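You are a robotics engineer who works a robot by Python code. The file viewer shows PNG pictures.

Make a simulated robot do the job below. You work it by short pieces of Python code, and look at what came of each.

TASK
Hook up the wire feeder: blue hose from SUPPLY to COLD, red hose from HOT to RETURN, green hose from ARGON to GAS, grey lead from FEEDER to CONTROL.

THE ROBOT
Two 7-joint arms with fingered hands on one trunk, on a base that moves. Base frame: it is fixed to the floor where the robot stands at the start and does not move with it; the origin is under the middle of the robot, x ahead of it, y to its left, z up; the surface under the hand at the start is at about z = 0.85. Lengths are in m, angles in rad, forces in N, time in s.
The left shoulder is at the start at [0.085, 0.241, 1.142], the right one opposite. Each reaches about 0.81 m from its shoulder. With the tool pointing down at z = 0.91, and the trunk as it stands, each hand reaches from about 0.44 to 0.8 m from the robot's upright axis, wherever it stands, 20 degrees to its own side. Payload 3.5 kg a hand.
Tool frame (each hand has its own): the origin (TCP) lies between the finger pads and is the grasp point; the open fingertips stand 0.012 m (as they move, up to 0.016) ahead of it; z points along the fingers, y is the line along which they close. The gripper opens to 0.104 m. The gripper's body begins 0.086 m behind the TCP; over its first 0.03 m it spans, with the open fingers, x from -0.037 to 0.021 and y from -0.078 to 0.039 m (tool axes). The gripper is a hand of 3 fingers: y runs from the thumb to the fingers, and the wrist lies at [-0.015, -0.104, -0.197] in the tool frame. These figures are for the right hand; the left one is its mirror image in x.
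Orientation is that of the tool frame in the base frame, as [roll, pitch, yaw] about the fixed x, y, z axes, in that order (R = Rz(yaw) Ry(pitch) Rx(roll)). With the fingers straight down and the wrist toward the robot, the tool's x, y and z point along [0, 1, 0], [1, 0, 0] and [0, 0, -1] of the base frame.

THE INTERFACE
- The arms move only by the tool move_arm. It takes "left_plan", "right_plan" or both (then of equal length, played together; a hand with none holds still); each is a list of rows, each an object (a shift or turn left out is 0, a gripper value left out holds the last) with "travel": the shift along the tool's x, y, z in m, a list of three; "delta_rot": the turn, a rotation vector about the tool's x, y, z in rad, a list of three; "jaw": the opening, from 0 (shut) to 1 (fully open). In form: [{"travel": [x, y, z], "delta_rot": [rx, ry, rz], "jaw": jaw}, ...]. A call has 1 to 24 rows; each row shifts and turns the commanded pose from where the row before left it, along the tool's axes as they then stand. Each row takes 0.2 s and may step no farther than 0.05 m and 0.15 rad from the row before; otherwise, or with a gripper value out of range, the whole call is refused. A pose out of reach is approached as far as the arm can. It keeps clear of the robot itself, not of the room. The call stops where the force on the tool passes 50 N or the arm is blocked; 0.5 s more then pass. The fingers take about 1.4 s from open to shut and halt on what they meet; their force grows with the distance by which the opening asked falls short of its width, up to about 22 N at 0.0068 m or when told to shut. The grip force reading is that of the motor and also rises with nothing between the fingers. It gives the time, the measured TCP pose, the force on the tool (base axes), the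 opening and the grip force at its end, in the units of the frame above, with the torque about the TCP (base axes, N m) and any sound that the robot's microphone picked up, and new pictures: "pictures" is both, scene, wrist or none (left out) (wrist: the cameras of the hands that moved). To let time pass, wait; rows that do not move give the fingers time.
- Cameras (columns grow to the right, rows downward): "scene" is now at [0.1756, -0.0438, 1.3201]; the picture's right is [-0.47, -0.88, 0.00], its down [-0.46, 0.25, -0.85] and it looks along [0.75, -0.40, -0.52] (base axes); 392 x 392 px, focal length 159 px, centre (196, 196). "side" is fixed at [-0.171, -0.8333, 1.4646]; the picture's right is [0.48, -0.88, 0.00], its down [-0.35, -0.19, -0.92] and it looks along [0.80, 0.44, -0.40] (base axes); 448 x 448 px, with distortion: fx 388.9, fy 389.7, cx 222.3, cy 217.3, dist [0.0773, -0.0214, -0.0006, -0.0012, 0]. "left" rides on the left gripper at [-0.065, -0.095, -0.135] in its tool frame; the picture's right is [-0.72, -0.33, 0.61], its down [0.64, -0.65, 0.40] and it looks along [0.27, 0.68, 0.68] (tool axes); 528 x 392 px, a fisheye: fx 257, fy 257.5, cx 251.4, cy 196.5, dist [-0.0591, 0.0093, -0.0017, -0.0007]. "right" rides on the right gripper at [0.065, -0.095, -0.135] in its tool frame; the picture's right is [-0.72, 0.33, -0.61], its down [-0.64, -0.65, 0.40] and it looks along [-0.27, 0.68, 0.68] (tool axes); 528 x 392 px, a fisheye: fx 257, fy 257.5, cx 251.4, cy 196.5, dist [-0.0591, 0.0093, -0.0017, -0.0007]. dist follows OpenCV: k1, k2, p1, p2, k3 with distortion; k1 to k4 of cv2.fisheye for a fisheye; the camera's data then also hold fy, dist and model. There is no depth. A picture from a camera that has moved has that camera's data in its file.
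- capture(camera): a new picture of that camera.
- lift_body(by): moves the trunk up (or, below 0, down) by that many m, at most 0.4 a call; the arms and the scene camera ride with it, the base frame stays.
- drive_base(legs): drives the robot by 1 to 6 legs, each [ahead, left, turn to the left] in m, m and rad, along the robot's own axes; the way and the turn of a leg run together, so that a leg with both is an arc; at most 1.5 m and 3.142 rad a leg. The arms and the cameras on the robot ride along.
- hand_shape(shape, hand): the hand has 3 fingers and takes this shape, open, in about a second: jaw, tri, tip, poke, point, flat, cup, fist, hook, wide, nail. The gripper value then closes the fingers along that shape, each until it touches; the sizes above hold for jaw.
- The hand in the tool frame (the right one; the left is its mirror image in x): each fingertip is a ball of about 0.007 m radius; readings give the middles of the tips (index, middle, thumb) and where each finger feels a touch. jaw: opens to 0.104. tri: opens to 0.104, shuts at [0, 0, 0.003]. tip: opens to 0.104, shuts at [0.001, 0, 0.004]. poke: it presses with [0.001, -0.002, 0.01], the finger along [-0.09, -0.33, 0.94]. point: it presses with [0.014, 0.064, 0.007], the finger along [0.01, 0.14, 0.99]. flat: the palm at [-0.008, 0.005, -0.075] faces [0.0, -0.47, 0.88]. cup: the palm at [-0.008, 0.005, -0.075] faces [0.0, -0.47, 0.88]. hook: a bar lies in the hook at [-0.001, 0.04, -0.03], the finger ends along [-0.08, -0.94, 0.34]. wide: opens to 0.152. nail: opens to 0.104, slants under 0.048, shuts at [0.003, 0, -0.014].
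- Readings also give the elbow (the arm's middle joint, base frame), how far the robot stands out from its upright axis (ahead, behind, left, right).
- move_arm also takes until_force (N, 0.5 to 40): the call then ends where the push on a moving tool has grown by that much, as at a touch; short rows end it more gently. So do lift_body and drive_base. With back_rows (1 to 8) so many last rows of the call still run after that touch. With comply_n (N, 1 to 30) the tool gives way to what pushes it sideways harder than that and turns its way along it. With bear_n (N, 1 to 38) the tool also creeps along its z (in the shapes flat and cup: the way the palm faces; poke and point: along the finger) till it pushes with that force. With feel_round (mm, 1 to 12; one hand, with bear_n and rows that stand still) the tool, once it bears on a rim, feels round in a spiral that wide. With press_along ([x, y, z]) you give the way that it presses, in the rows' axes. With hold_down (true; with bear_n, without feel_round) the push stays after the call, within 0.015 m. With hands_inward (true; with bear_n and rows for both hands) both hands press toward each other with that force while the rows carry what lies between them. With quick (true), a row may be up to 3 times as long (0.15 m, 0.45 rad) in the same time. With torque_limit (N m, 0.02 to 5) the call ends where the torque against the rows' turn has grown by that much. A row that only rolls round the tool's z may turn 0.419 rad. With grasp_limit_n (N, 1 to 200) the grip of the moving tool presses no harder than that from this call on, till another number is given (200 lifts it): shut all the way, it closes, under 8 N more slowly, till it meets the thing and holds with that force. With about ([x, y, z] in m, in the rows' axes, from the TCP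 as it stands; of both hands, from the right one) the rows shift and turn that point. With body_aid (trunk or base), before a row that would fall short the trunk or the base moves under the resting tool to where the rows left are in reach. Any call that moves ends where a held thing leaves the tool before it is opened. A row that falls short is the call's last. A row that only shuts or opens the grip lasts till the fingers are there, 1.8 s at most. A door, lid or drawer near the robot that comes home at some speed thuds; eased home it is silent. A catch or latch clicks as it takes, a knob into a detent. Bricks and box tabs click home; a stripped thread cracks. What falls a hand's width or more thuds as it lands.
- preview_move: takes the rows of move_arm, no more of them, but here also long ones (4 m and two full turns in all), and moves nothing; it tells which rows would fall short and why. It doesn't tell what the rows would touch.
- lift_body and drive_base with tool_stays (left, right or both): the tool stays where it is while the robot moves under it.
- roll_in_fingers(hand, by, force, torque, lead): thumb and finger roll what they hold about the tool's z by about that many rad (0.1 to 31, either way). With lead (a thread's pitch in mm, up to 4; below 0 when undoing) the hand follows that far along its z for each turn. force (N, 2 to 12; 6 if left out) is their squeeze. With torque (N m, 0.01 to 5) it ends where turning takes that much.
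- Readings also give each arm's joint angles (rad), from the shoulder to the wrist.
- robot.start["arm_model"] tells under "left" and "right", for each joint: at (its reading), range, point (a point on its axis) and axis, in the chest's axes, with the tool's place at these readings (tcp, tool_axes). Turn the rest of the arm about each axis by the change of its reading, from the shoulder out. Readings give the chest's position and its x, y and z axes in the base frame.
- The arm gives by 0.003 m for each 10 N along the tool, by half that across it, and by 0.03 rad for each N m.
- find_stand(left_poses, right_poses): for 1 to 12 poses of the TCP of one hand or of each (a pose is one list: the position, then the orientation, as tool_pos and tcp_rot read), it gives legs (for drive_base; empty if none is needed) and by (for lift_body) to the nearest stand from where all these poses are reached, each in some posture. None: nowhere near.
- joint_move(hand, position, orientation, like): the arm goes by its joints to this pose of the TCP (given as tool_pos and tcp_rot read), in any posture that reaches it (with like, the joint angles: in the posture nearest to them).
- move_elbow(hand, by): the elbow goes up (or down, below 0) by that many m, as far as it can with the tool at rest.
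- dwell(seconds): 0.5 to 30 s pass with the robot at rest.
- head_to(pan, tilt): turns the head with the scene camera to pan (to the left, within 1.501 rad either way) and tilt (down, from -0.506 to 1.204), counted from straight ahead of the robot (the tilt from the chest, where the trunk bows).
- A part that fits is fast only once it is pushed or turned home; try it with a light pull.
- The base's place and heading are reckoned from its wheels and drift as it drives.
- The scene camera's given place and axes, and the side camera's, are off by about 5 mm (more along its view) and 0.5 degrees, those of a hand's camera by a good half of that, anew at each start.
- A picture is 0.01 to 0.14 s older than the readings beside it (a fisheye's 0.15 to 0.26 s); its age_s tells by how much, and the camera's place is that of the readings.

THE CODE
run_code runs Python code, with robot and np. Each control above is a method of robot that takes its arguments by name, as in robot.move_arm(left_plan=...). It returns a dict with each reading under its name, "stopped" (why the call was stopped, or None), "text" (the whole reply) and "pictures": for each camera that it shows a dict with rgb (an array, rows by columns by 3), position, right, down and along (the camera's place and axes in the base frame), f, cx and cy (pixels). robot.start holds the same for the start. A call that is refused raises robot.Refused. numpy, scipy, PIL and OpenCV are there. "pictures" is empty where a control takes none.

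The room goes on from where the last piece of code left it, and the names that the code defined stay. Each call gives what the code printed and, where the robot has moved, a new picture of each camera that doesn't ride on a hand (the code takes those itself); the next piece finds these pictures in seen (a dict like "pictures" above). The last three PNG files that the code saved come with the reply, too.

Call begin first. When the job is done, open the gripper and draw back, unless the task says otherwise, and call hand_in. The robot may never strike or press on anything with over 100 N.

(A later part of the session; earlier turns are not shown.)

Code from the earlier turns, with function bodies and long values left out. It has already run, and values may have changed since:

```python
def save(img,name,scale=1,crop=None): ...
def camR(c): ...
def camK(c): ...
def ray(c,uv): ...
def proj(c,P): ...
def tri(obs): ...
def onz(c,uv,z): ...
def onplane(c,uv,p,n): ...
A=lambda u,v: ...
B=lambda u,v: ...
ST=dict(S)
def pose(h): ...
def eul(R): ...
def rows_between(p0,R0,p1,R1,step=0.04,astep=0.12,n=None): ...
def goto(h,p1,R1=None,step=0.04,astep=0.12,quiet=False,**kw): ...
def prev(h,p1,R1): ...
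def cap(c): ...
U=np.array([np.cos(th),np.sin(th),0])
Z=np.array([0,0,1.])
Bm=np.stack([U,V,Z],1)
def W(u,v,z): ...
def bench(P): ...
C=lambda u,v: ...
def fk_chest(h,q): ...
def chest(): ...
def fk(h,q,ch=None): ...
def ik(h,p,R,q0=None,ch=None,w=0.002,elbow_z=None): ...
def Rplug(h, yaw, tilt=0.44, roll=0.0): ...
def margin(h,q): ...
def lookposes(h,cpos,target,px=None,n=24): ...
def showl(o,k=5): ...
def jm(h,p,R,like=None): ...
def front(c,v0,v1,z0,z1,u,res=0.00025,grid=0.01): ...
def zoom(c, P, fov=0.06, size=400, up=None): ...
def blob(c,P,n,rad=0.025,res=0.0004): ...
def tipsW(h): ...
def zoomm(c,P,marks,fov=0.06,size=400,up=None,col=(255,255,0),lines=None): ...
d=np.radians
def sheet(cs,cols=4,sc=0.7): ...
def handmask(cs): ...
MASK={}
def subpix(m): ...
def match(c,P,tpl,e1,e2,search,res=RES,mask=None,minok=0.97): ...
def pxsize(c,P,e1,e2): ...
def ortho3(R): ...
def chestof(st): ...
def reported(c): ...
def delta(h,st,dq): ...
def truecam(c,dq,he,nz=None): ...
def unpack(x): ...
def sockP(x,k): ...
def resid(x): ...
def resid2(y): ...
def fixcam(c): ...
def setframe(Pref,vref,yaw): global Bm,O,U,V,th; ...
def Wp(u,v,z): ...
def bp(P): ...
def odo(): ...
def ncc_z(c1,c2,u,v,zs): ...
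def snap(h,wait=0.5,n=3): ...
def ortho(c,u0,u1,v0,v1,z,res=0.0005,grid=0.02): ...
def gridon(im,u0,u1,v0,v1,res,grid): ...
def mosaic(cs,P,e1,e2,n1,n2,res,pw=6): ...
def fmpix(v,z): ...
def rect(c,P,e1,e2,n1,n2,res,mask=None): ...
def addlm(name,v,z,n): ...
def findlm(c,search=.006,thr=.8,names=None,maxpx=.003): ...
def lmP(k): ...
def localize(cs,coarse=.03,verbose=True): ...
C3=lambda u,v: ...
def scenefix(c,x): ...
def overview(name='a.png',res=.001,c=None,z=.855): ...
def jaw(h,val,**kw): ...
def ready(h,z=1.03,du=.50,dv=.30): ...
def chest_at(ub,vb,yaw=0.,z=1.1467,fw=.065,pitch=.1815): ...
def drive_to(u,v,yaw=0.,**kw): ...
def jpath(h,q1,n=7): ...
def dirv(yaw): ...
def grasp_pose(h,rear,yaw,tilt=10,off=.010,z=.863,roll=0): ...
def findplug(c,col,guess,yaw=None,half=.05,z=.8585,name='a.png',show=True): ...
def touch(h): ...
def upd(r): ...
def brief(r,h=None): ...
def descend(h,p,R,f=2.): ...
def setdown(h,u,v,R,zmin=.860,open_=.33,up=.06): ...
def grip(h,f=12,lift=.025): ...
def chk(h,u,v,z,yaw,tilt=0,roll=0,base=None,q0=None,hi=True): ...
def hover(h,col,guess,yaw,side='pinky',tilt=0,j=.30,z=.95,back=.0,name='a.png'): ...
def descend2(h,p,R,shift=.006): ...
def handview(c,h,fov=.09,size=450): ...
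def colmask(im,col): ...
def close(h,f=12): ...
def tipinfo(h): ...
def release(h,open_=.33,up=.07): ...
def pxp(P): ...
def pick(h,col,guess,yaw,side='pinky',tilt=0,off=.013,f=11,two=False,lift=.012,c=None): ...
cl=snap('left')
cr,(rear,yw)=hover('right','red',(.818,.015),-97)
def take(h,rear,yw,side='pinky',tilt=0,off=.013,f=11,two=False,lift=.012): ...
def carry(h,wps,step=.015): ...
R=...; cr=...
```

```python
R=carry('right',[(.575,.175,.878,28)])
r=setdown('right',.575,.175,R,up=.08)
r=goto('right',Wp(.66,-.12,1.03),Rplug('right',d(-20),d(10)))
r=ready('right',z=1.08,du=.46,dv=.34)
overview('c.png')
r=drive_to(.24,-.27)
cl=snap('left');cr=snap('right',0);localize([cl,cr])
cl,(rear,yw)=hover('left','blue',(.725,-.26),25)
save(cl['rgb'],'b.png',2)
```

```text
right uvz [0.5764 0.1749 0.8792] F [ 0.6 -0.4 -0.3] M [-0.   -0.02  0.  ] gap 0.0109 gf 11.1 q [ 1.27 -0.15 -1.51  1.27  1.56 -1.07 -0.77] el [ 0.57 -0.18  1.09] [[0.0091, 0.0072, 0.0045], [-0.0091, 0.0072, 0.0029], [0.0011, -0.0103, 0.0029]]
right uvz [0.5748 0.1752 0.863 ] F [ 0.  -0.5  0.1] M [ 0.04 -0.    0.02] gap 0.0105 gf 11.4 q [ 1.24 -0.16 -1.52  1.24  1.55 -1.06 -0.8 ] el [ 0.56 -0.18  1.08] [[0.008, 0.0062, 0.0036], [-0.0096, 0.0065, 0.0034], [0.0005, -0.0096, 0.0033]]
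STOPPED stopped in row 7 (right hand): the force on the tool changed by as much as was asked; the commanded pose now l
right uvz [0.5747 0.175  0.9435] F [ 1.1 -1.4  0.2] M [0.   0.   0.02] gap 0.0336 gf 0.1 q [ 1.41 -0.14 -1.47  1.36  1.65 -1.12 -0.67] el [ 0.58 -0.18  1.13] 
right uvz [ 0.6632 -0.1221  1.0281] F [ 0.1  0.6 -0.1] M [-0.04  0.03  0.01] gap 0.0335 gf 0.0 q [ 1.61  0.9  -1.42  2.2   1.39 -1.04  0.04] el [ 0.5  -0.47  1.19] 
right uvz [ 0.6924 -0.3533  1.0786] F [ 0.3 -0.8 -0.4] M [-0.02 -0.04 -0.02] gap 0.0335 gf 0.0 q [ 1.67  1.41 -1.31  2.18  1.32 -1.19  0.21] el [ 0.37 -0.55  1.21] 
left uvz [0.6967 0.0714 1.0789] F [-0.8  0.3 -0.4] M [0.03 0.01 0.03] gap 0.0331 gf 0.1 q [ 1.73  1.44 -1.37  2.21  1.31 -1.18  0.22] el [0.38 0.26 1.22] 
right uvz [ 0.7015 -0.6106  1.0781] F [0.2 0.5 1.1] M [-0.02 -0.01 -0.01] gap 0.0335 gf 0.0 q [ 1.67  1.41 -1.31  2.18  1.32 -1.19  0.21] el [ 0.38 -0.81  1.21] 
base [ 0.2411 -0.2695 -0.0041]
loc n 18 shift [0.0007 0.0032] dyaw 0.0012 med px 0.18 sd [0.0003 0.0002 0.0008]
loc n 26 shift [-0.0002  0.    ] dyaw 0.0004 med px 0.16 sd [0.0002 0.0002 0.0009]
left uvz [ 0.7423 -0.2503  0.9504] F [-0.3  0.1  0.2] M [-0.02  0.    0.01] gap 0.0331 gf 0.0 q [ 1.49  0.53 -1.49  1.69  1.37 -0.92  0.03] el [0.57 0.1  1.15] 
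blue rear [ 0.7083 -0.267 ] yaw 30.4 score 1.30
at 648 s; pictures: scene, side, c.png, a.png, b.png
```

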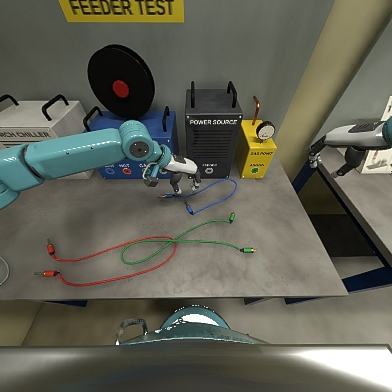

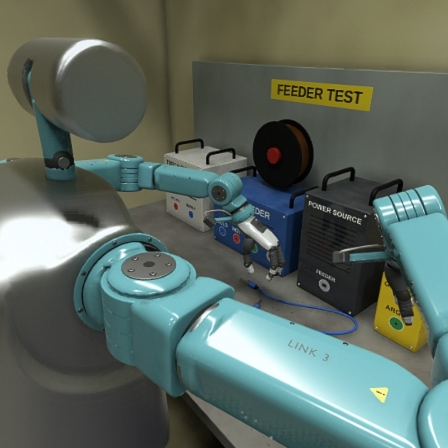

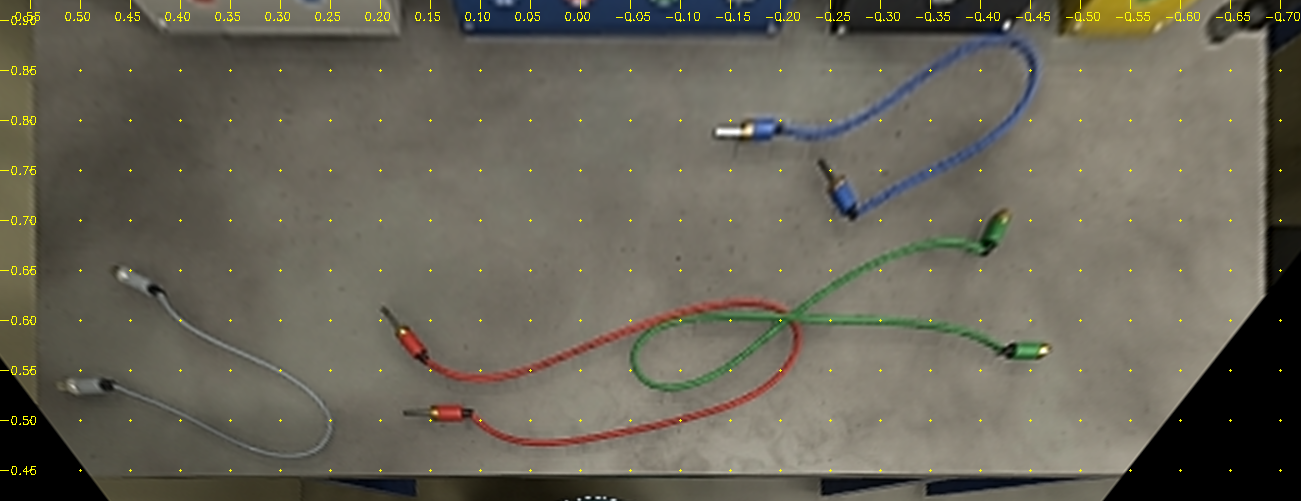

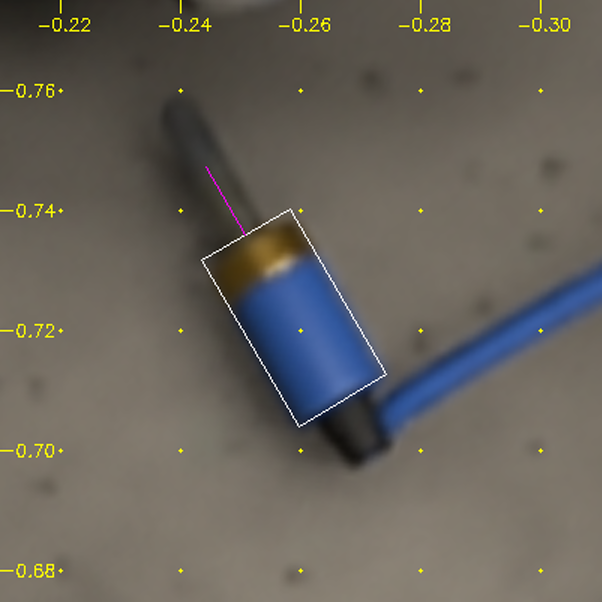

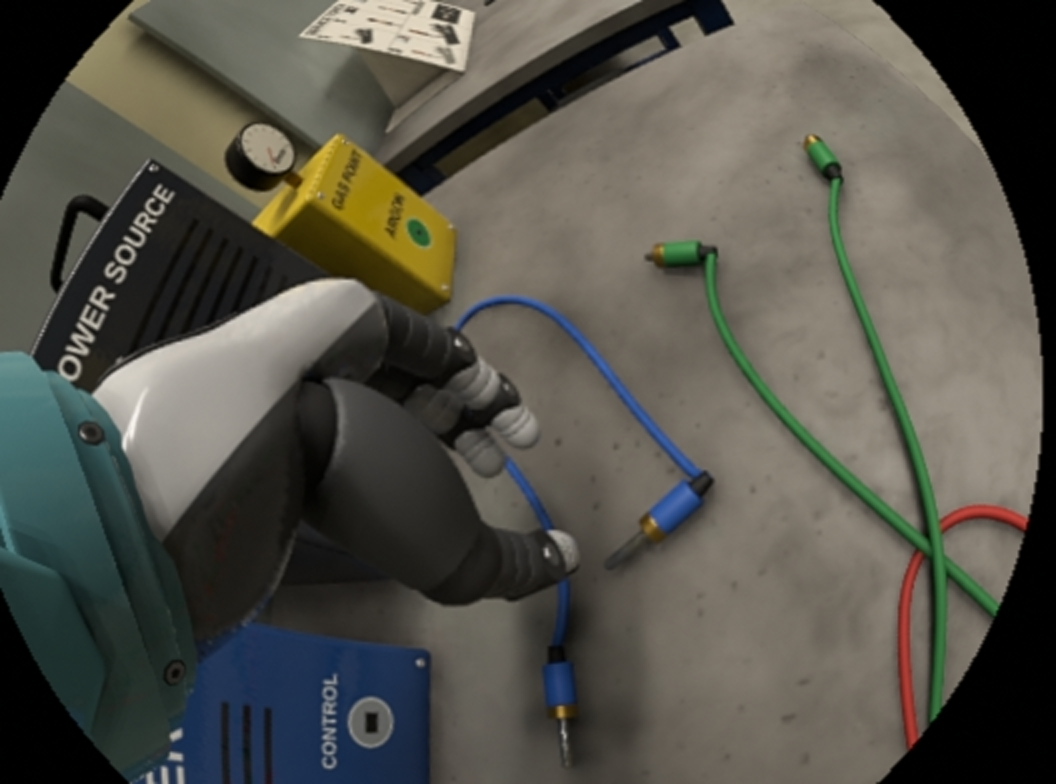

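```python
def findhose(c,col,P,yaw,half=.022,z=.8535,name=None,w=.012):
    res=.00025;n1=int(2*w/res)+1;n2=int(2*half/res)+1
    a=dirv(yaw);l=dirv(yaw+90);P0_=Wp(P[0],P[1],z)
    im,ok=rect(c,P0_,l,a,n1,n2,res,mask=MASK[c['name']+'circ'])
    m=np.clip((colmask(im,col)-.04)/.08,0,1);t=(np.arange(n1)-(n1-1)/2)*res;s_=(np.arange(n2)-(n2-1)/2)*res
    cen=(m*t).sum(1)/np.maximum(m.sum(1),1e-6);wd=m.sum(1)*res;g=(wd>.003)&(wd<.011)
    k=np.polyfit(s_[g],cen[g],2);off=k[2]+k[0]*.012**2/2
    Q=bp(P0_+l*off);yw_=yaw+np.degrees(np.arctan(k[1]))
    print('hose at',Q[:2],'yaw %.1f'%yw_,'width %.4f'%np.median(wd[g]),'curv %.1f'%(2*k[0]),'cover %.2f'%g.mean())
    if name: save(ortho(c,P[0]-.06,P[0]+.06,P[1]-.08,P[1]+.08,z,.00025),name)
    return Q[:2],yw_
B2=(rear,yw)
r=goto('left',Wp(.76,-.22,.96),Rplug('left',d(85),0))
cl=snap('left');save(cl['rgb'],'b.png',2)
Q,hy=findhose(cl,'blue',(.792,-.262),100,name='a.png')
chk('left',Q[0],Q[1],.865,hy,13,q0=ST['left_joint angles'])
```

```text
left uvz [ 0.7612 -0.2222  0.9579] F [0.3 0.  0.4] M [-0.01 -0.04  0.  ] gap 0.0331 gf 0.1 q [ 1.49  0.46 -1.5   1.86  0.76 -1.44  1.35] el [0.59 0.07 1.15] 
hose at [ 0.792 -0.262] yaw 110.9 width 0.0080 curv -7.9 cover 1.00
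left (np.float64(0.7919924409132705), np.float64(-0.2620013328709401), 0.865, np.float64(110.8519093707909)) base None q [ 1.38 -0.05 -1.63  1.15  0.66 -1.64  1.56] err 0.000 0.000 marg 0.35 el [ 0.59 -0.08  1.11]
at 650 s; pictures: scene, side, b.png, a.png
```

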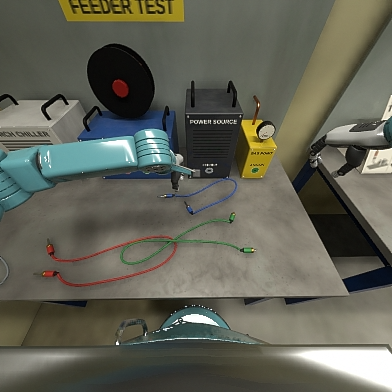

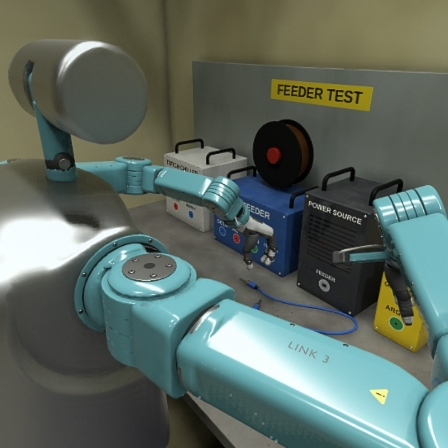

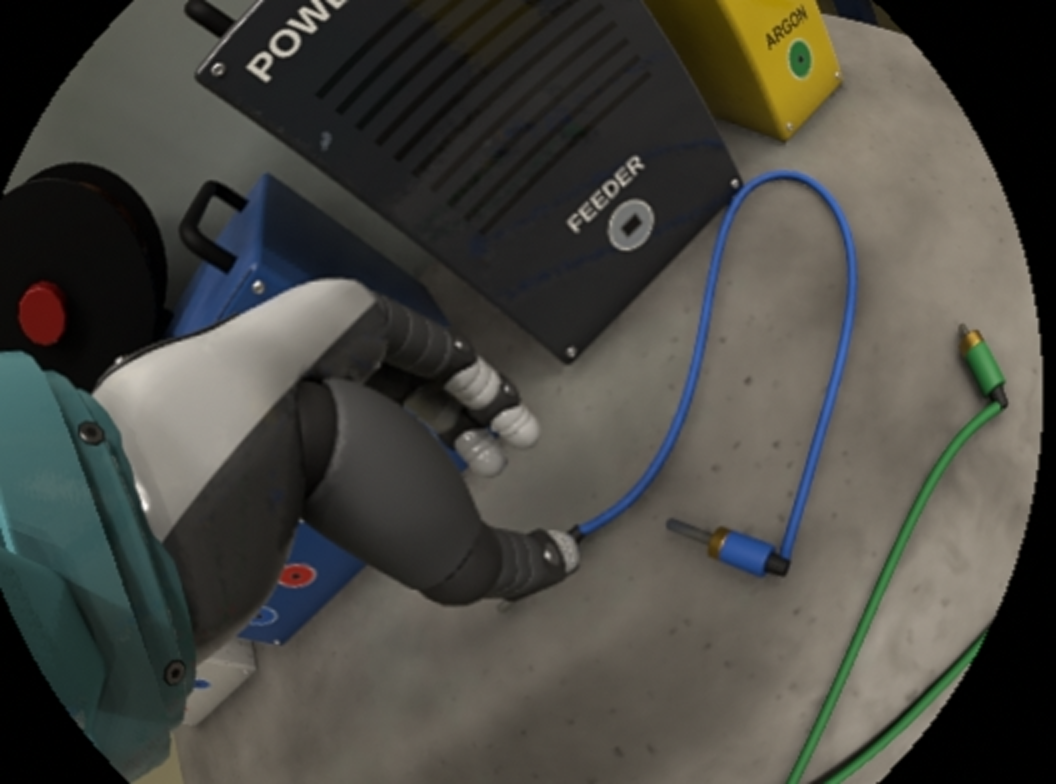

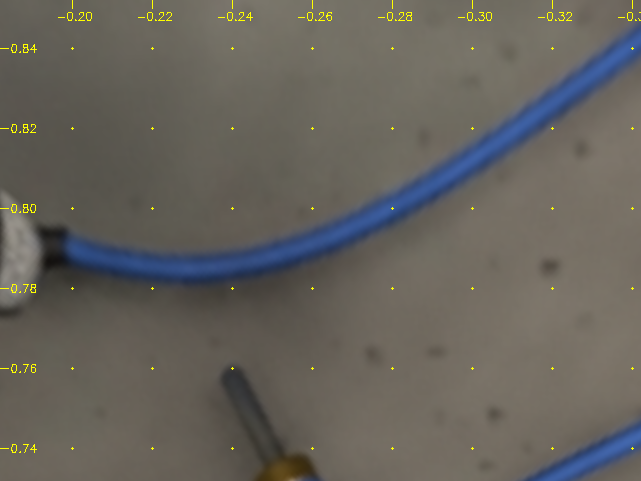

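```python
r=goto('left',Wp(.735,-.25,.95),Rplug('left',d(30),0))
if take('left',*B2,off=.013):
    R=carry('left',[(.715,-.22,.885,60),(.72,-.08,.885,90)])
    if R is not None:
        r=drive_to(.13,-.14)
        cl=snap('left');cr=snap('right',0);localize([cl,cr])
        save(cl['rgb'],'b.png',2);overview('c.png')
```

```text
left uvz [ 0.7352 -0.252   0.9506] F [-0.2 -0.2  0.2] M [-0.01 -0.05  0.  ] gap 0.0331 gf 0.1 q [ 1.5   0.55 -1.52  1.76  1.28 -0.92  0.21] el [0.57 0.1  1.16] 
left uvz [ 0.7172 -0.2585  0.8621] F [-0.3  0.3  1.4] M [-0.02 -0.01  0.03] gap 0.0338 gf 0.1 q [ 1.34  0.52 -1.61  1.72  1.06 -0.78  0.29] el [0.56 0.09 1.11] 
STOPPED stopped in row 8 (left hand): the force on the tool changed by as much as was asked; the commanded pose now li
left uvz [ 0.7178 -0.2593  0.8638] F [ 0.1 -0.   1.5] M [0.01 0.01 0.  ] gap 0.0079 gf 10.7 q [ 1.34  0.52 -1.61  1.72  1.06 -0.78  0.29] el [0.56 0.09 1.11] [[-0.0094, 0.0048, 0.0031], [0.0084, 0.0059, 0.0038], [0.0005, -0.011, 0.0038]]
left uvz [ 0.7177 -0.2604  0.8734] F [-0.1  0.8 -0.2] M [-0.02  0.01 -0.03] gap 0.0078 gf 10.6 q [ 1.36  0.52 -1.6   1.74  1.07 -0.81  0.3 ] el [0.57 0.09 1.12] [[-0.0087, 0.0049, 0.0028], [0.009, 0.0059, 0.004], [-0.0001, -0.0096, 0.0027]]
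  tips [[-0.0097, 0.0105, 0.0036], [0.0086, 0.0108, 0.004], [-0.0003, -0.0154, 0.0036]]
left uvz [ 0.715  -0.2189  0.8846] F [-0.2 -0.3 -0.2] M [ 0.04 -0.01 -0.02] gap 0.0078 gf 10.9 q [ 1.27  0.6  -1.51  1.96  0.66 -1.12  0.96] el [0.55 0.11 1.1 ] [[-0.0088, 0.0054, 0.0033], [0.0088, 0.0066, 0.0038], [0.001, -0.0095, 0.003]]
left uvz [ 0.7206 -0.0819  0.8852] F [-0.7 -0.4  0. ] M [-0.02  0.   -0.02] gap 0.0078 gf 11.4 q [ 1.18  0.89 -1.42  2.1   0.56 -1.31  1.3 ] el [0.49 0.18 1.11] [[-0.0092, 0.0045, 0.0029], [0.0093, 0.0054, 0.0042], [-0.0002, -0.0104, 0.003]]
left uvz [0.6091 0.0609 0.8861] F [-0.2 -0.1 -0.5] M [ 0.   -0.01 -0.04] gap 0.0078 gf 10.7 q [ 1.18  0.89 -1.42  2.1   0.56 -1.31  1.3 ] el [0.38 0.32 1.11] [[-0.0084, 0.005, 0.0028], [0.0091, 0.0059, 0.0037], [-0.0001, -0.0102, 0.0031]]
right uvz [ 0.5904 -0.4719  1.0787] F [ 0.3 -0.5  0.1] M [-0.04 -0.01 -0.02] gap 0.0335 gf 0.1 q [ 1.67  1.41 -1.31  2.18  1.31 -1.18  0.21] el [ 0.27 -0.67  1.21] 
base [ 0.131  -0.1374  0.0044]
loc n 15 shift [0.     0.0005] dyaw -0.0001 med px 0.13 sd [0.0005 0.0002 0.0018]
loc n 23 shift [0.0003 0.0001] dyaw -0.0005 med px 0.17 sd [0.0004 0.0002 0.0017]
at 667 s; pictures: scene, side, b.png, c.png
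```

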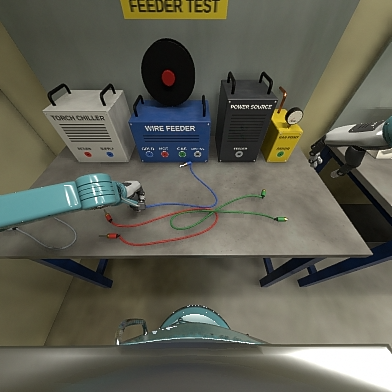

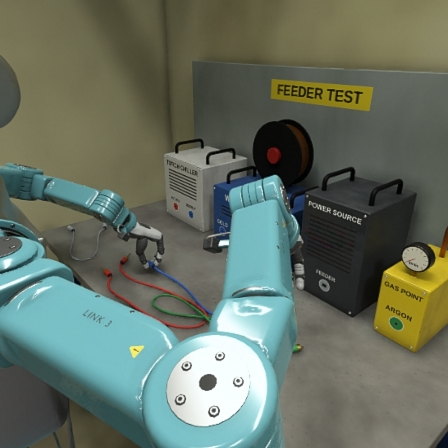

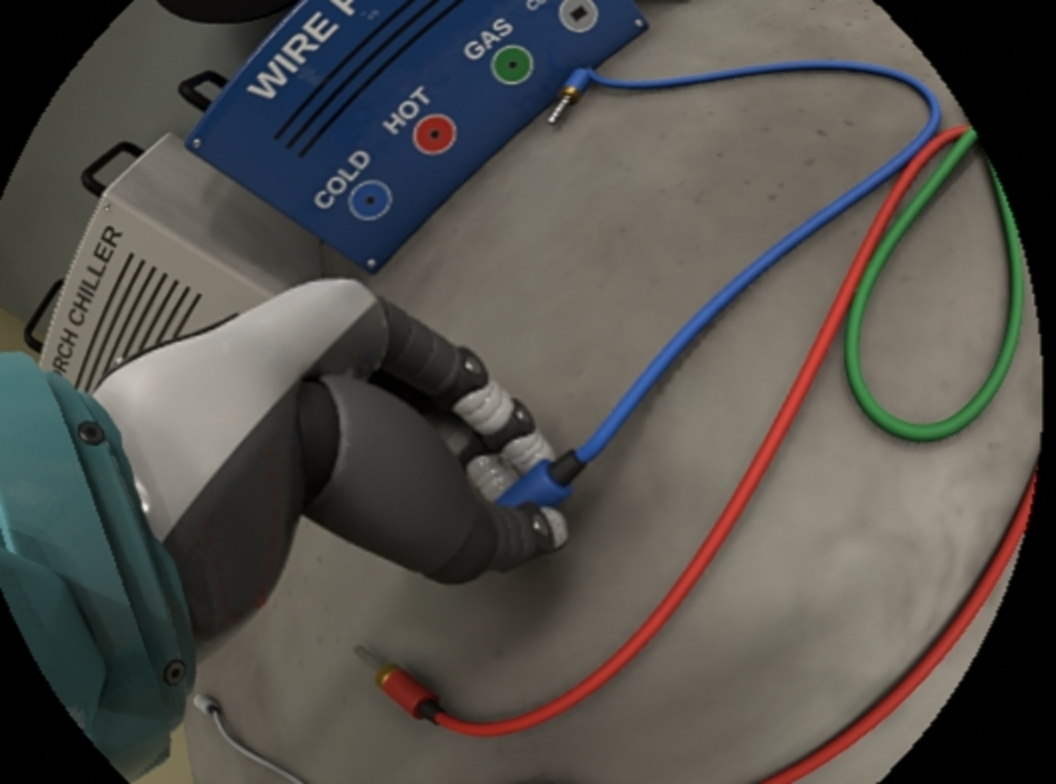

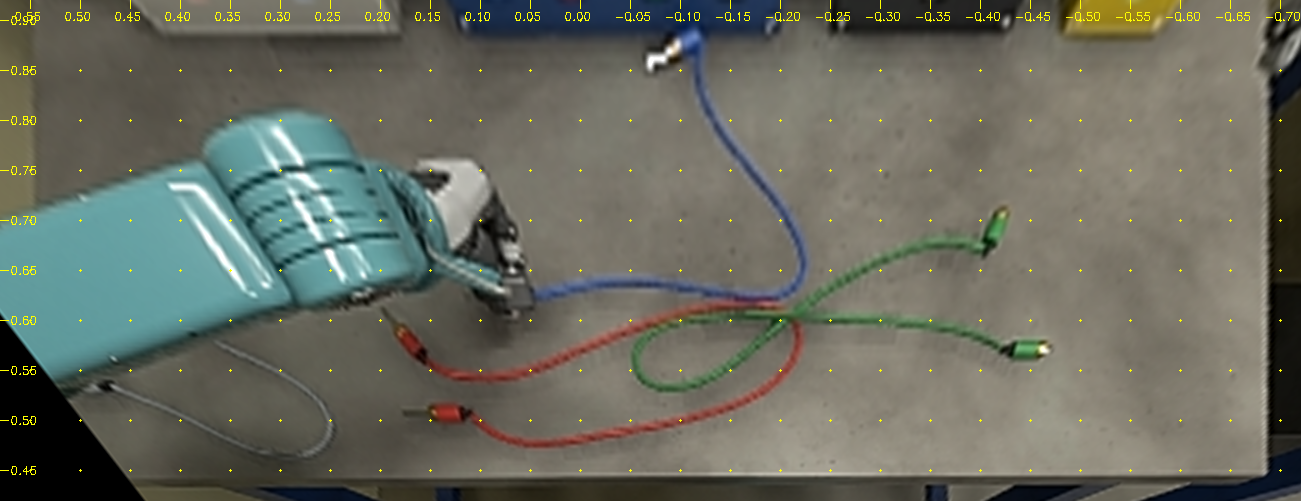

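```python
Q,hy=findhose(cl,'red',(.553,.045),108,name='a.png')
chk('left',Q[0],Q[1],.865,hy,13,q0=ST['left_joint angles'])
R=Rplug('left',d(hy),d(13))
def plugy(h):
    t=ST.get(h+'_touch');return ((t[0][1]+t[1][1])/2+t[2][1])/2
ys=[]
for i in range(4): upd(robot.dwell(seconds=.5));ys.append(plugy('left'))
py=np.mean(ys);print(py)
pT=Wp(Q[0],Q[1],.883)-R[:,1]*py
r=goto('left',pT,R,step=.012,astep=.05)
cl=snap('left');print('true tcp err',bench(cl['ttool'][0]-pT))
Q2,hy2=findhose(cl,'red',Q-dirv(hy)@Bm[:,:2]*.05,hy)
save(cl['rgb'],'b.png',3,(150,130,450,350))
```

```text
hose at [0.5531 0.045 ] yaw 109.4 width 0.0065 curv -2.9 cover 1.00
left (np.float64(0.5530807755369513), np.float64(0.04502624556292927), 0.865, np.float64(109.43646466189243)) base None q [ 1.13  0.62 -1.5   2.12  0.44 -1.91  1.63] err 0.000 0.000 marg 0.10 el [0.41 0.26 1.07]
-0.00215625
left uvz [0.5548 0.0466 0.8833] F [-0.6 -0.6 -0.6] M [-0.   -0.02  0.  ] gap 0.008 gf 10.8 q [ 1.16  0.63 -1.47  2.15  0.47 -1.94  1.61] el [0.41 0.26 1.08] [[-0.009, 0.0062, 0.0045], [0.0077, 0.0057, 0.0044], [-0.0005, -0.0097, 0.0025]]
true tcp err [-0.0003  0.0011  0.0002]
hose at [ 0.5724 -0.0012] yaw 113.2 width 0.0078 curv 1.2 cover 1.00
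at 672 s; pictures: scene, side, a.png, b.png
```

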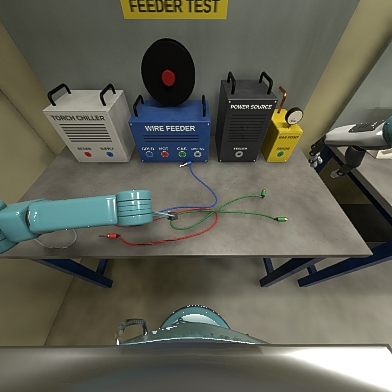

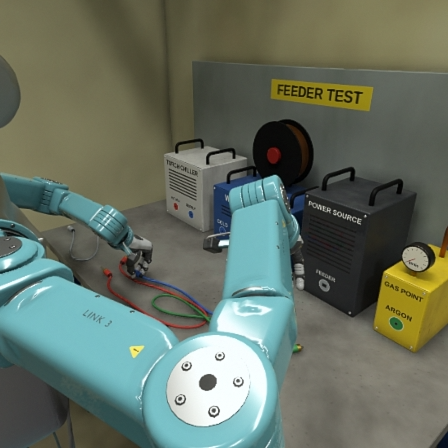

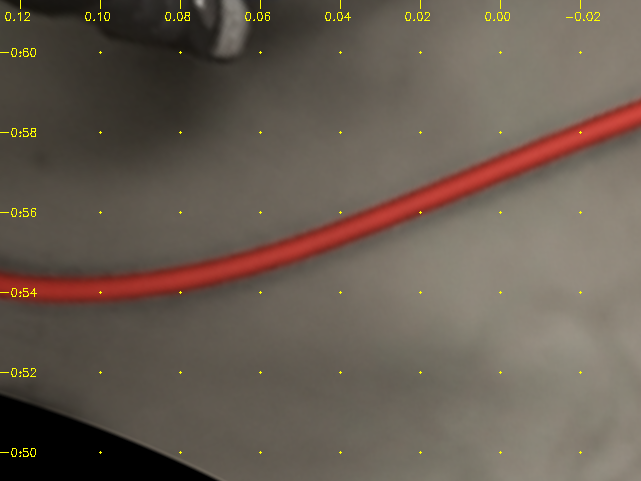

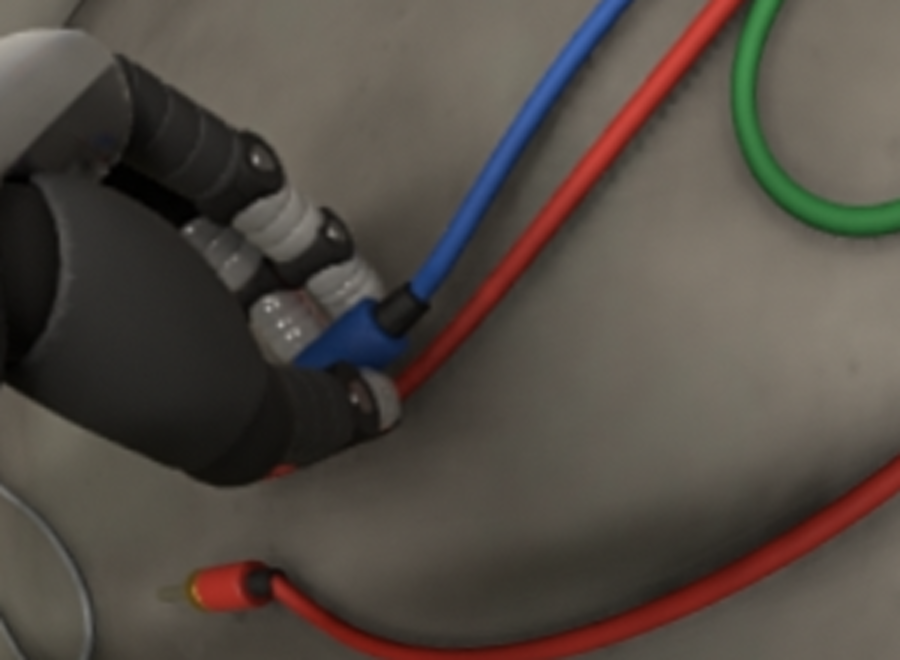

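```python
def nudge(h,dw,rot=None,n=1,still=2,**kw):
    p,R=pose(h);row={'travel':(R.T@np.array(dw)/n).tolist()}
    if rot is not None: row['delta_rot']=(R.T@np.array(rot)/n).tolist()
    return upd(robot.move_arm(**{h+'_plan':[row]*n+[{}]*still},**kw))
r=goto('left',pT-Z*.0105,R,step=.004)
r=jaw('left',0.,grasp_limit_n=3);r=upd(robot.dwell(seconds=.7));brief(r,'left')
ims=[snap('left',0)['rgb'][190:290,210:320]]
for i in range(6):
    r=nudge('left',-Z*.0015,still=3);brief(r,'left');ims.append(snap('left',0)['rgb'][190:290,210:320])
    if r['stopped'] or bench(ST['left_mean force'])[2]>9 or ST['left_tool_pos'][2]<.8655: break
while len(ims)<8: ims.append(ims[0]*0)
save(np.vstack([np.hstack(ims[:4]),np.hstack(ims[4:])]),'a.png',3)
```

```text
left uvz [0.5544 0.0453 0.8707] F [ 0.1 -0.4  0.2] M [ 0.01  0.01 -0.01] gap 0.0077 gf 10.3 q [ 1.14  0.62 -1.48  2.13  0.45 -1.92  1.62] el [0.41 0.26 1.07] [[-0.0093, 0.0059, 0.0031], [0.0088, 0.0067, 0.004], [-0.0001, -0.0101, 0.0027]]
left uvz [0.5544 0.0453 0.8707] F [-0.  -0.1 -0.1] M [ 0.01 -0.01  0.01] gap 0.0074 gf 3.1 q [ 1.14  0.62 -1.48  2.13  0.45 -1.92  1.62] el [0.41 0.26 1.07] [[-0.0079, 0.0046, 0.0045], [0.0084, 0.0059, 0.0038], [0.0003, -0.0094, 0.0032]]
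left uvz [0.5548 0.046  0.8704] F [ 0.  -0.2  0.2] M [-0.01  0.01  0.01] gap 0.0053 gf 3.6 q [ 1.13  0.62 -1.48  2.12  0.44 -1.92  1.62] el [0.41 0.26 1.07] [[-0.0072, 0.0046, 0.004], [0.0076, 0.0052, 0.0054], [-0.0004, -0.0112, 0.0039]]
left uvz [0.5541 0.0457 0.8703] F [-0.1  0.4  0.2] M [-0.04 -0.04  0.02] gap 0.0053 gf 2.8 q [ 1.13  0.62 -1.48  2.12  0.44 -1.92  1.62] el [0.41 0.25 1.07] [[-0.0079, 0.0047, 0.0035], [0.0087, 0.0067, 0.0047], [-0.0001, -0.0109, 0.004]]
left uvz [0.5553 0.045  0.8666] F [-0.3  0.4  1. ] M [-0.01 -0.03 -0.01] gap 0.0051 gf 3.7 q [ 1.13  0.62 -1.49  2.12  0.44 -1.91  1.62] el [0.42 0.26 1.07] [[-0.0079, 0.0048, 0.0044], [0.0079, 0.006, 0.0049], [0.0, -0.0103, 0.0043]]
left uvz [0.554  0.0459 0.8657] F [-0.3 -0.4  1.5] M [-0.04 -0.01  0.01] gap 0.004 gf 3.2 q [ 1.13  0.62 -1.49  2.12  0.44 -1.91  1.62] el [0.41 0.26 1.07] [[-0.0086, 0.005, 0.0032], [0.0096, 0.006, 0.0056], [0.0006, -0.0108, 0.0036]]
left uvz [0.5546 0.0468 0.8663] F [-0.2  0.1  3.7] M [-0.06  0.01  0.  ] gap 0.004 gf 3.0 q [ 1.12  0.62 -1.49  2.12  0.43 -1.9   1.62] el [0.41 0.26 1.07] [[-0.0104, 0.0051, 0.0051], [0.0087, 0.0054, 0.005], [0.0, -0.0105, 0.0041]]
left uvz [0.5556 0.0457 0.8644] F [-0.5  0.7  5.6] M [-0.02  0.01  0.03] gap 0.0041 gf 2.7 q [ 1.14  0.62 -1.51  2.11  0.44 -1.9   1.63] el [0.42 0.26 1.07] [[-0.0106, 0.0063, 0.0069], [0.0094, 0.0049, 0.0054], [0.0003, -0.0111, 0.0048]]
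at 680 s; pictures: scene, side, a.png
```

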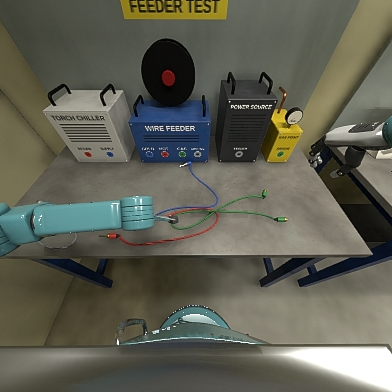

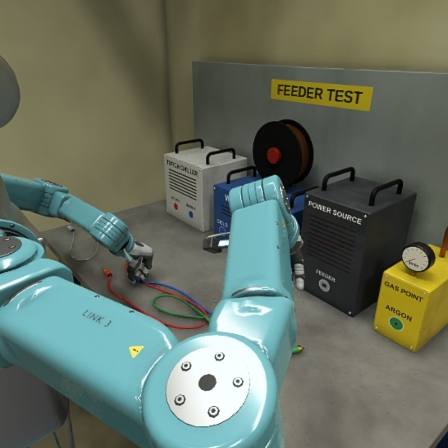

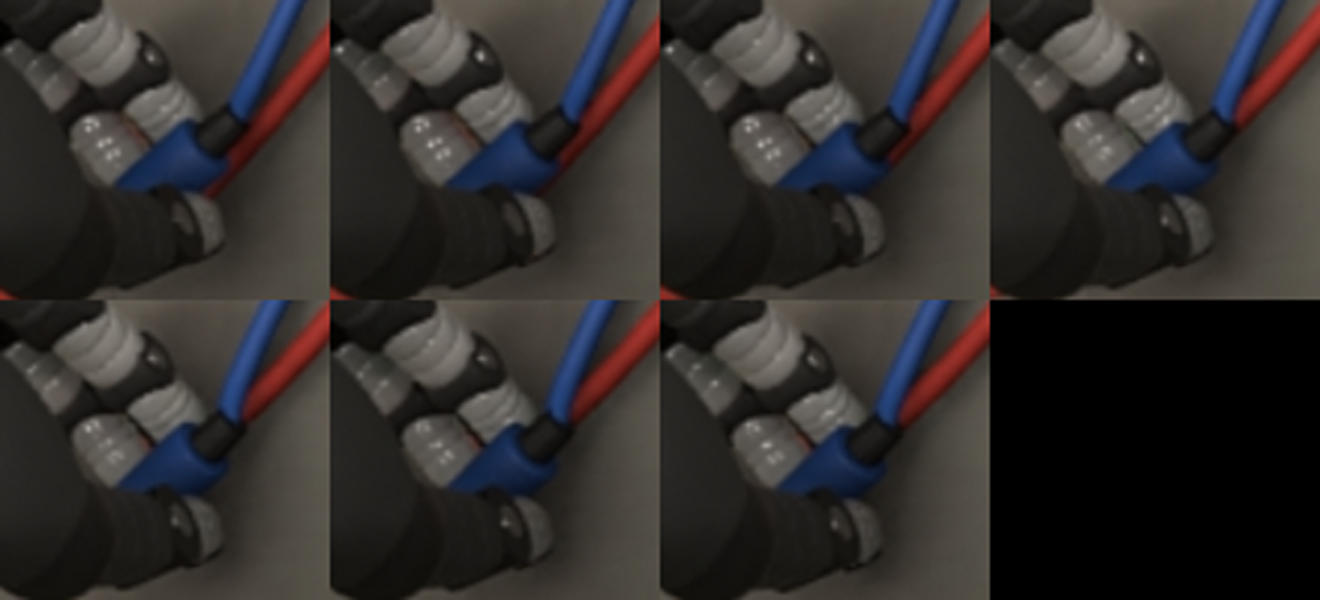

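```python
r=nudge('left',Z*.0015,still=2)
r=close('left',10)
p0,R=pose('left');r=goto('left',p0+Z*.02,R,step=.004);tipinfo('left')
R=carry('left',[(.64,.07,.89,60,13),(.68,.06,.89,10,13)])
pL,RL=pose('left')
def observers(h,cpos,target,px=None,k=6):
    o=lookposes(h,cpos,target,px=px)
    for t in o[:k]: print(round(t[0],2),'tcp',bp(t[1]).round(3),'q',t[3].round(2),'el',bp(t[4]).round(2),'wr',bp(t[5]).round(2))
    return o
o=observers('right',pL+W(0.0,-.21,.09),pL+U*.02,px=(150,200),k=10)
```

```text
left uvz [0.5556 0.0452 0.8646] F [0.1 0.8 2.7] M [-0.02  0.   -0.01] gap 0.005 gf 9.8 q [ 1.14  0.62 -1.51  2.11  0.44 -1.9   1.63] el [0.42 0.26 1.07] [[-0.0092, 0.005, 0.0045], [0.009, 0.0052, 0.0056], [0.0005, -0.0114, 0.0042]]
left uvz [0.554  0.0441 0.8823] F [-0.5 -0.3 -0.1] M [ 0.01 -0.01  0.  ] gap 0.0048 gf 10.0 q [ 1.16  0.62 -1.48  2.15  0.48 -1.94  1.62] el [0.42 0.26 1.08] [[-0.0076, 0.0054, 0.0026], [0.009, 0.0064, 0.0056], [0.0014, -0.0107, 0.0035]]
  tips [[-0.0088, 0.0093, 0.004], [0.0088, 0.0098, 0.0056], [0.0013, -0.0154, 0.0037]]
left uvz [0.6415 0.0705 0.8898] F [0.1 0.  0.1] M [ 0.02 -0.    0.02] gap 0.0048 gf 9.9 q [ 1.32  0.92 -1.53  1.99  0.67 -1.03  0.7 ] el [0.39 0.33 1.13] [[-0.0077, 0.005, 0.0029], [0.0088, 0.0065, 0.0043], [0.0011, -0.0104, 0.0039]]
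left uvz [0.6803 0.0598 0.8928] F [-0.3 -0.  -0.1] M [0.04 0.01 0.02] gap 0.0049 gf 10.3 q [ 1.43  0.84 -1.58  1.52  1.78 -0.76 -0.97] el [0.41 0.31 1.15] [[-0.0083, 0.0055, 0.0033], [0.0095, 0.0054, 0.0047], [0.0011, -0.0103, 0.0039]]
1.65 tcp [ 0.692 -0.029  0.854] q [ 0.9  -0.31  0.22  0.56  0.79 -1.13  0.11] el [ 0.42 -0.29  1.02] wr [ 0.68 -0.24  0.93]
1.66 tcp [ 0.674 -0.026  0.856] q [ 0.75 -0.31  0.09  0.81  0.79 -1.19  0.5 ] el [ 0.39 -0.29  0.99] wr [ 0.65 -0.24  0.93]
1.72 tcp [ 0.657 -0.022  0.863] q [ 0.65 -0.33  0.04  1.    0.75 -1.27  0.85] el [ 0.36 -0.28  0.98] wr [ 0.64 -0.23  0.94]
1.83 tcp [ 0.643 -0.016  0.873] q [ 0.58 -0.37  0.04  1.14  0.67 -1.35  1.15] el [ 0.34 -0.27  0.97] wr [ 0.62 -0.22  0.95]
1.91 tcp [0.635 0.018 0.951] q [ 1.19  0.25 -1.4   1.39 -1.28  0.63 -0.11] el [ 0.46 -0.42  1.07] wr [ 0.6  -0.18  1.04]
1.91 tcp [0.627 0.012 0.936] q [ 1.13  0.27 -1.38  1.4  -1.38  0.63 -0.34] el [ 0.45 -0.43  1.05] wr [ 0.6  -0.19  1.02]
1.91 tcp [0.647 0.023 0.965] q [ 1.26  0.22 -1.43  1.34 -1.14  0.63  0.08] el [ 0.47 -0.41  1.09] wr [ 0.62 -0.18  1.06]
1.91 tcp [0.624 0.005 0.919] q [ 1.08  0.28 -1.36  1.39 -1.43  0.62 -0.62] el [ 0.44 -0.43  1.04] wr [ 0.59 -0.2   1.  ]
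1.91 tcp [0.661 0.026 0.975] q [ 1.31  0.19 -1.43  1.26 -1.01  0.65  0.25] el [ 0.47 -0.4   1.1 ] wr [ 0.63 -0.17  1.07]
1.92 tcp [ 0.626 -0.002  0.902] q [ 1.04  0.28 -1.34  1.34 -1.43  0.61 -0.94] el [ 0.43 -0.43  1.03] wr [ 0.6  -0.21  0.98]
at 690 s; pictures: scene, side
```

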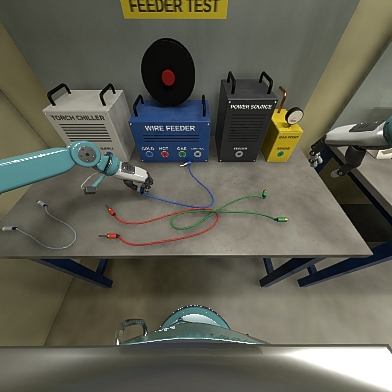

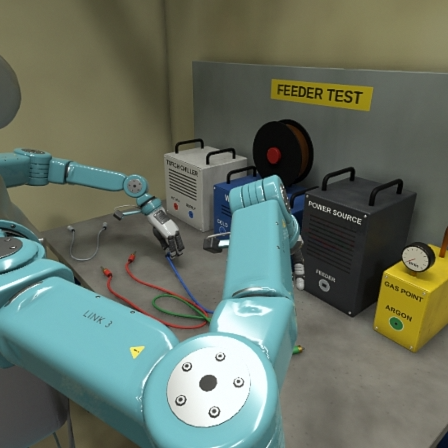

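```python
import inspect
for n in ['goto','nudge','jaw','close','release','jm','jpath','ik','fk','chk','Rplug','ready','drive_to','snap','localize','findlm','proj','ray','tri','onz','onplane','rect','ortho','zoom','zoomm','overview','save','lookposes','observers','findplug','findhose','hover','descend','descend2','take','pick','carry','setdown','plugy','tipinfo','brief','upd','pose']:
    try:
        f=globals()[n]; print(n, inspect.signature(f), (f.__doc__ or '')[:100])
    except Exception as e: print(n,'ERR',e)
print(ST.keys())
print(pose('left')); print(bp(pose('left')[0]))
cl=snap('left'); cr=snap('right'); cs=robot.capture(camera='side')
print(cs.keys())
save(cl['rgb'],'l.png',2); save(cr['rgb'],'r.png',2)
```

```text
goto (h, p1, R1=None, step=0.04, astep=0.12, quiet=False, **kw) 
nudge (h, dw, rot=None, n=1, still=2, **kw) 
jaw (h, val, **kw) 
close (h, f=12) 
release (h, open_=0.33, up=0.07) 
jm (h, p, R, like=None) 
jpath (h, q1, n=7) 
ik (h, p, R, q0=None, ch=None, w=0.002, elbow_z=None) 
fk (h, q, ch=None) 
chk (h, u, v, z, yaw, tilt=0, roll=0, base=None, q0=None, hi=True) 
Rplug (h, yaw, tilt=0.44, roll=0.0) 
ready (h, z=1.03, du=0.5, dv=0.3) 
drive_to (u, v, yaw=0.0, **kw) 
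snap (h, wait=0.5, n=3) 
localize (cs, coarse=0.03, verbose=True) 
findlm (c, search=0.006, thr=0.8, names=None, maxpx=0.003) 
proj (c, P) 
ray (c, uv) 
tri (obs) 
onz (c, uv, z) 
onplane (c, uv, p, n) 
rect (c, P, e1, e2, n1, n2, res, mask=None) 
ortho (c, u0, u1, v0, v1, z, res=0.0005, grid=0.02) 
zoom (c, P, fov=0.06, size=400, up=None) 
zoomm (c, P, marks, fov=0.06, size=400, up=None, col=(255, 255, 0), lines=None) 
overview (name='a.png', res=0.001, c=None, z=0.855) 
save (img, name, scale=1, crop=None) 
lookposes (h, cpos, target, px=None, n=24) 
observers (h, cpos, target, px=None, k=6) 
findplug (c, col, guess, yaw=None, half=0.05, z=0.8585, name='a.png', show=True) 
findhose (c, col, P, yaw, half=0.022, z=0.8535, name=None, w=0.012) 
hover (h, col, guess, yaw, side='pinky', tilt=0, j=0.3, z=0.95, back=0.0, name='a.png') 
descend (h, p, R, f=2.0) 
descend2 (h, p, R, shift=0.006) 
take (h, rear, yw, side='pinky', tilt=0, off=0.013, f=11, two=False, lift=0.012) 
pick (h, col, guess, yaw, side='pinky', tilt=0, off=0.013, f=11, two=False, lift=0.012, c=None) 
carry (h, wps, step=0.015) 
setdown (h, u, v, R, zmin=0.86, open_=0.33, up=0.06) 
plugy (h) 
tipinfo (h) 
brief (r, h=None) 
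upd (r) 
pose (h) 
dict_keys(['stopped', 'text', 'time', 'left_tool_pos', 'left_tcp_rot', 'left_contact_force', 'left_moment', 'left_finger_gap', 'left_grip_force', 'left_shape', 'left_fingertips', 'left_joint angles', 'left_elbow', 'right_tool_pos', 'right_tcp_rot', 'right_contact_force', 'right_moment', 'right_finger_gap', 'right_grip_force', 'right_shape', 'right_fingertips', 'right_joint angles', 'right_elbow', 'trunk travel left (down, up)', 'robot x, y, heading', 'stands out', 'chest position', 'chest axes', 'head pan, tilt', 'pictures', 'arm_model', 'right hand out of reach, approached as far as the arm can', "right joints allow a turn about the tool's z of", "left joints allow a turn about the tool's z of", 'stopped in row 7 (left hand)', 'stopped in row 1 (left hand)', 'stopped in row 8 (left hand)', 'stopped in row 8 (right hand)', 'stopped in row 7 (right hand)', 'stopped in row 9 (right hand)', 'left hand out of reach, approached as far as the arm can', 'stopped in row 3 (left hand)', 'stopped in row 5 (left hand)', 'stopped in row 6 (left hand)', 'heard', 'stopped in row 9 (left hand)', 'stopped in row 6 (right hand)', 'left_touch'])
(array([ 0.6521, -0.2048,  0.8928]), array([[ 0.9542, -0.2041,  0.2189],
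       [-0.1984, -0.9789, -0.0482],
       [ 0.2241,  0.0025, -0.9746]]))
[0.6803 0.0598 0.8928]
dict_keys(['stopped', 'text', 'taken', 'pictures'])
at 692 s; pictures: scene, side, l.png, r.png
```

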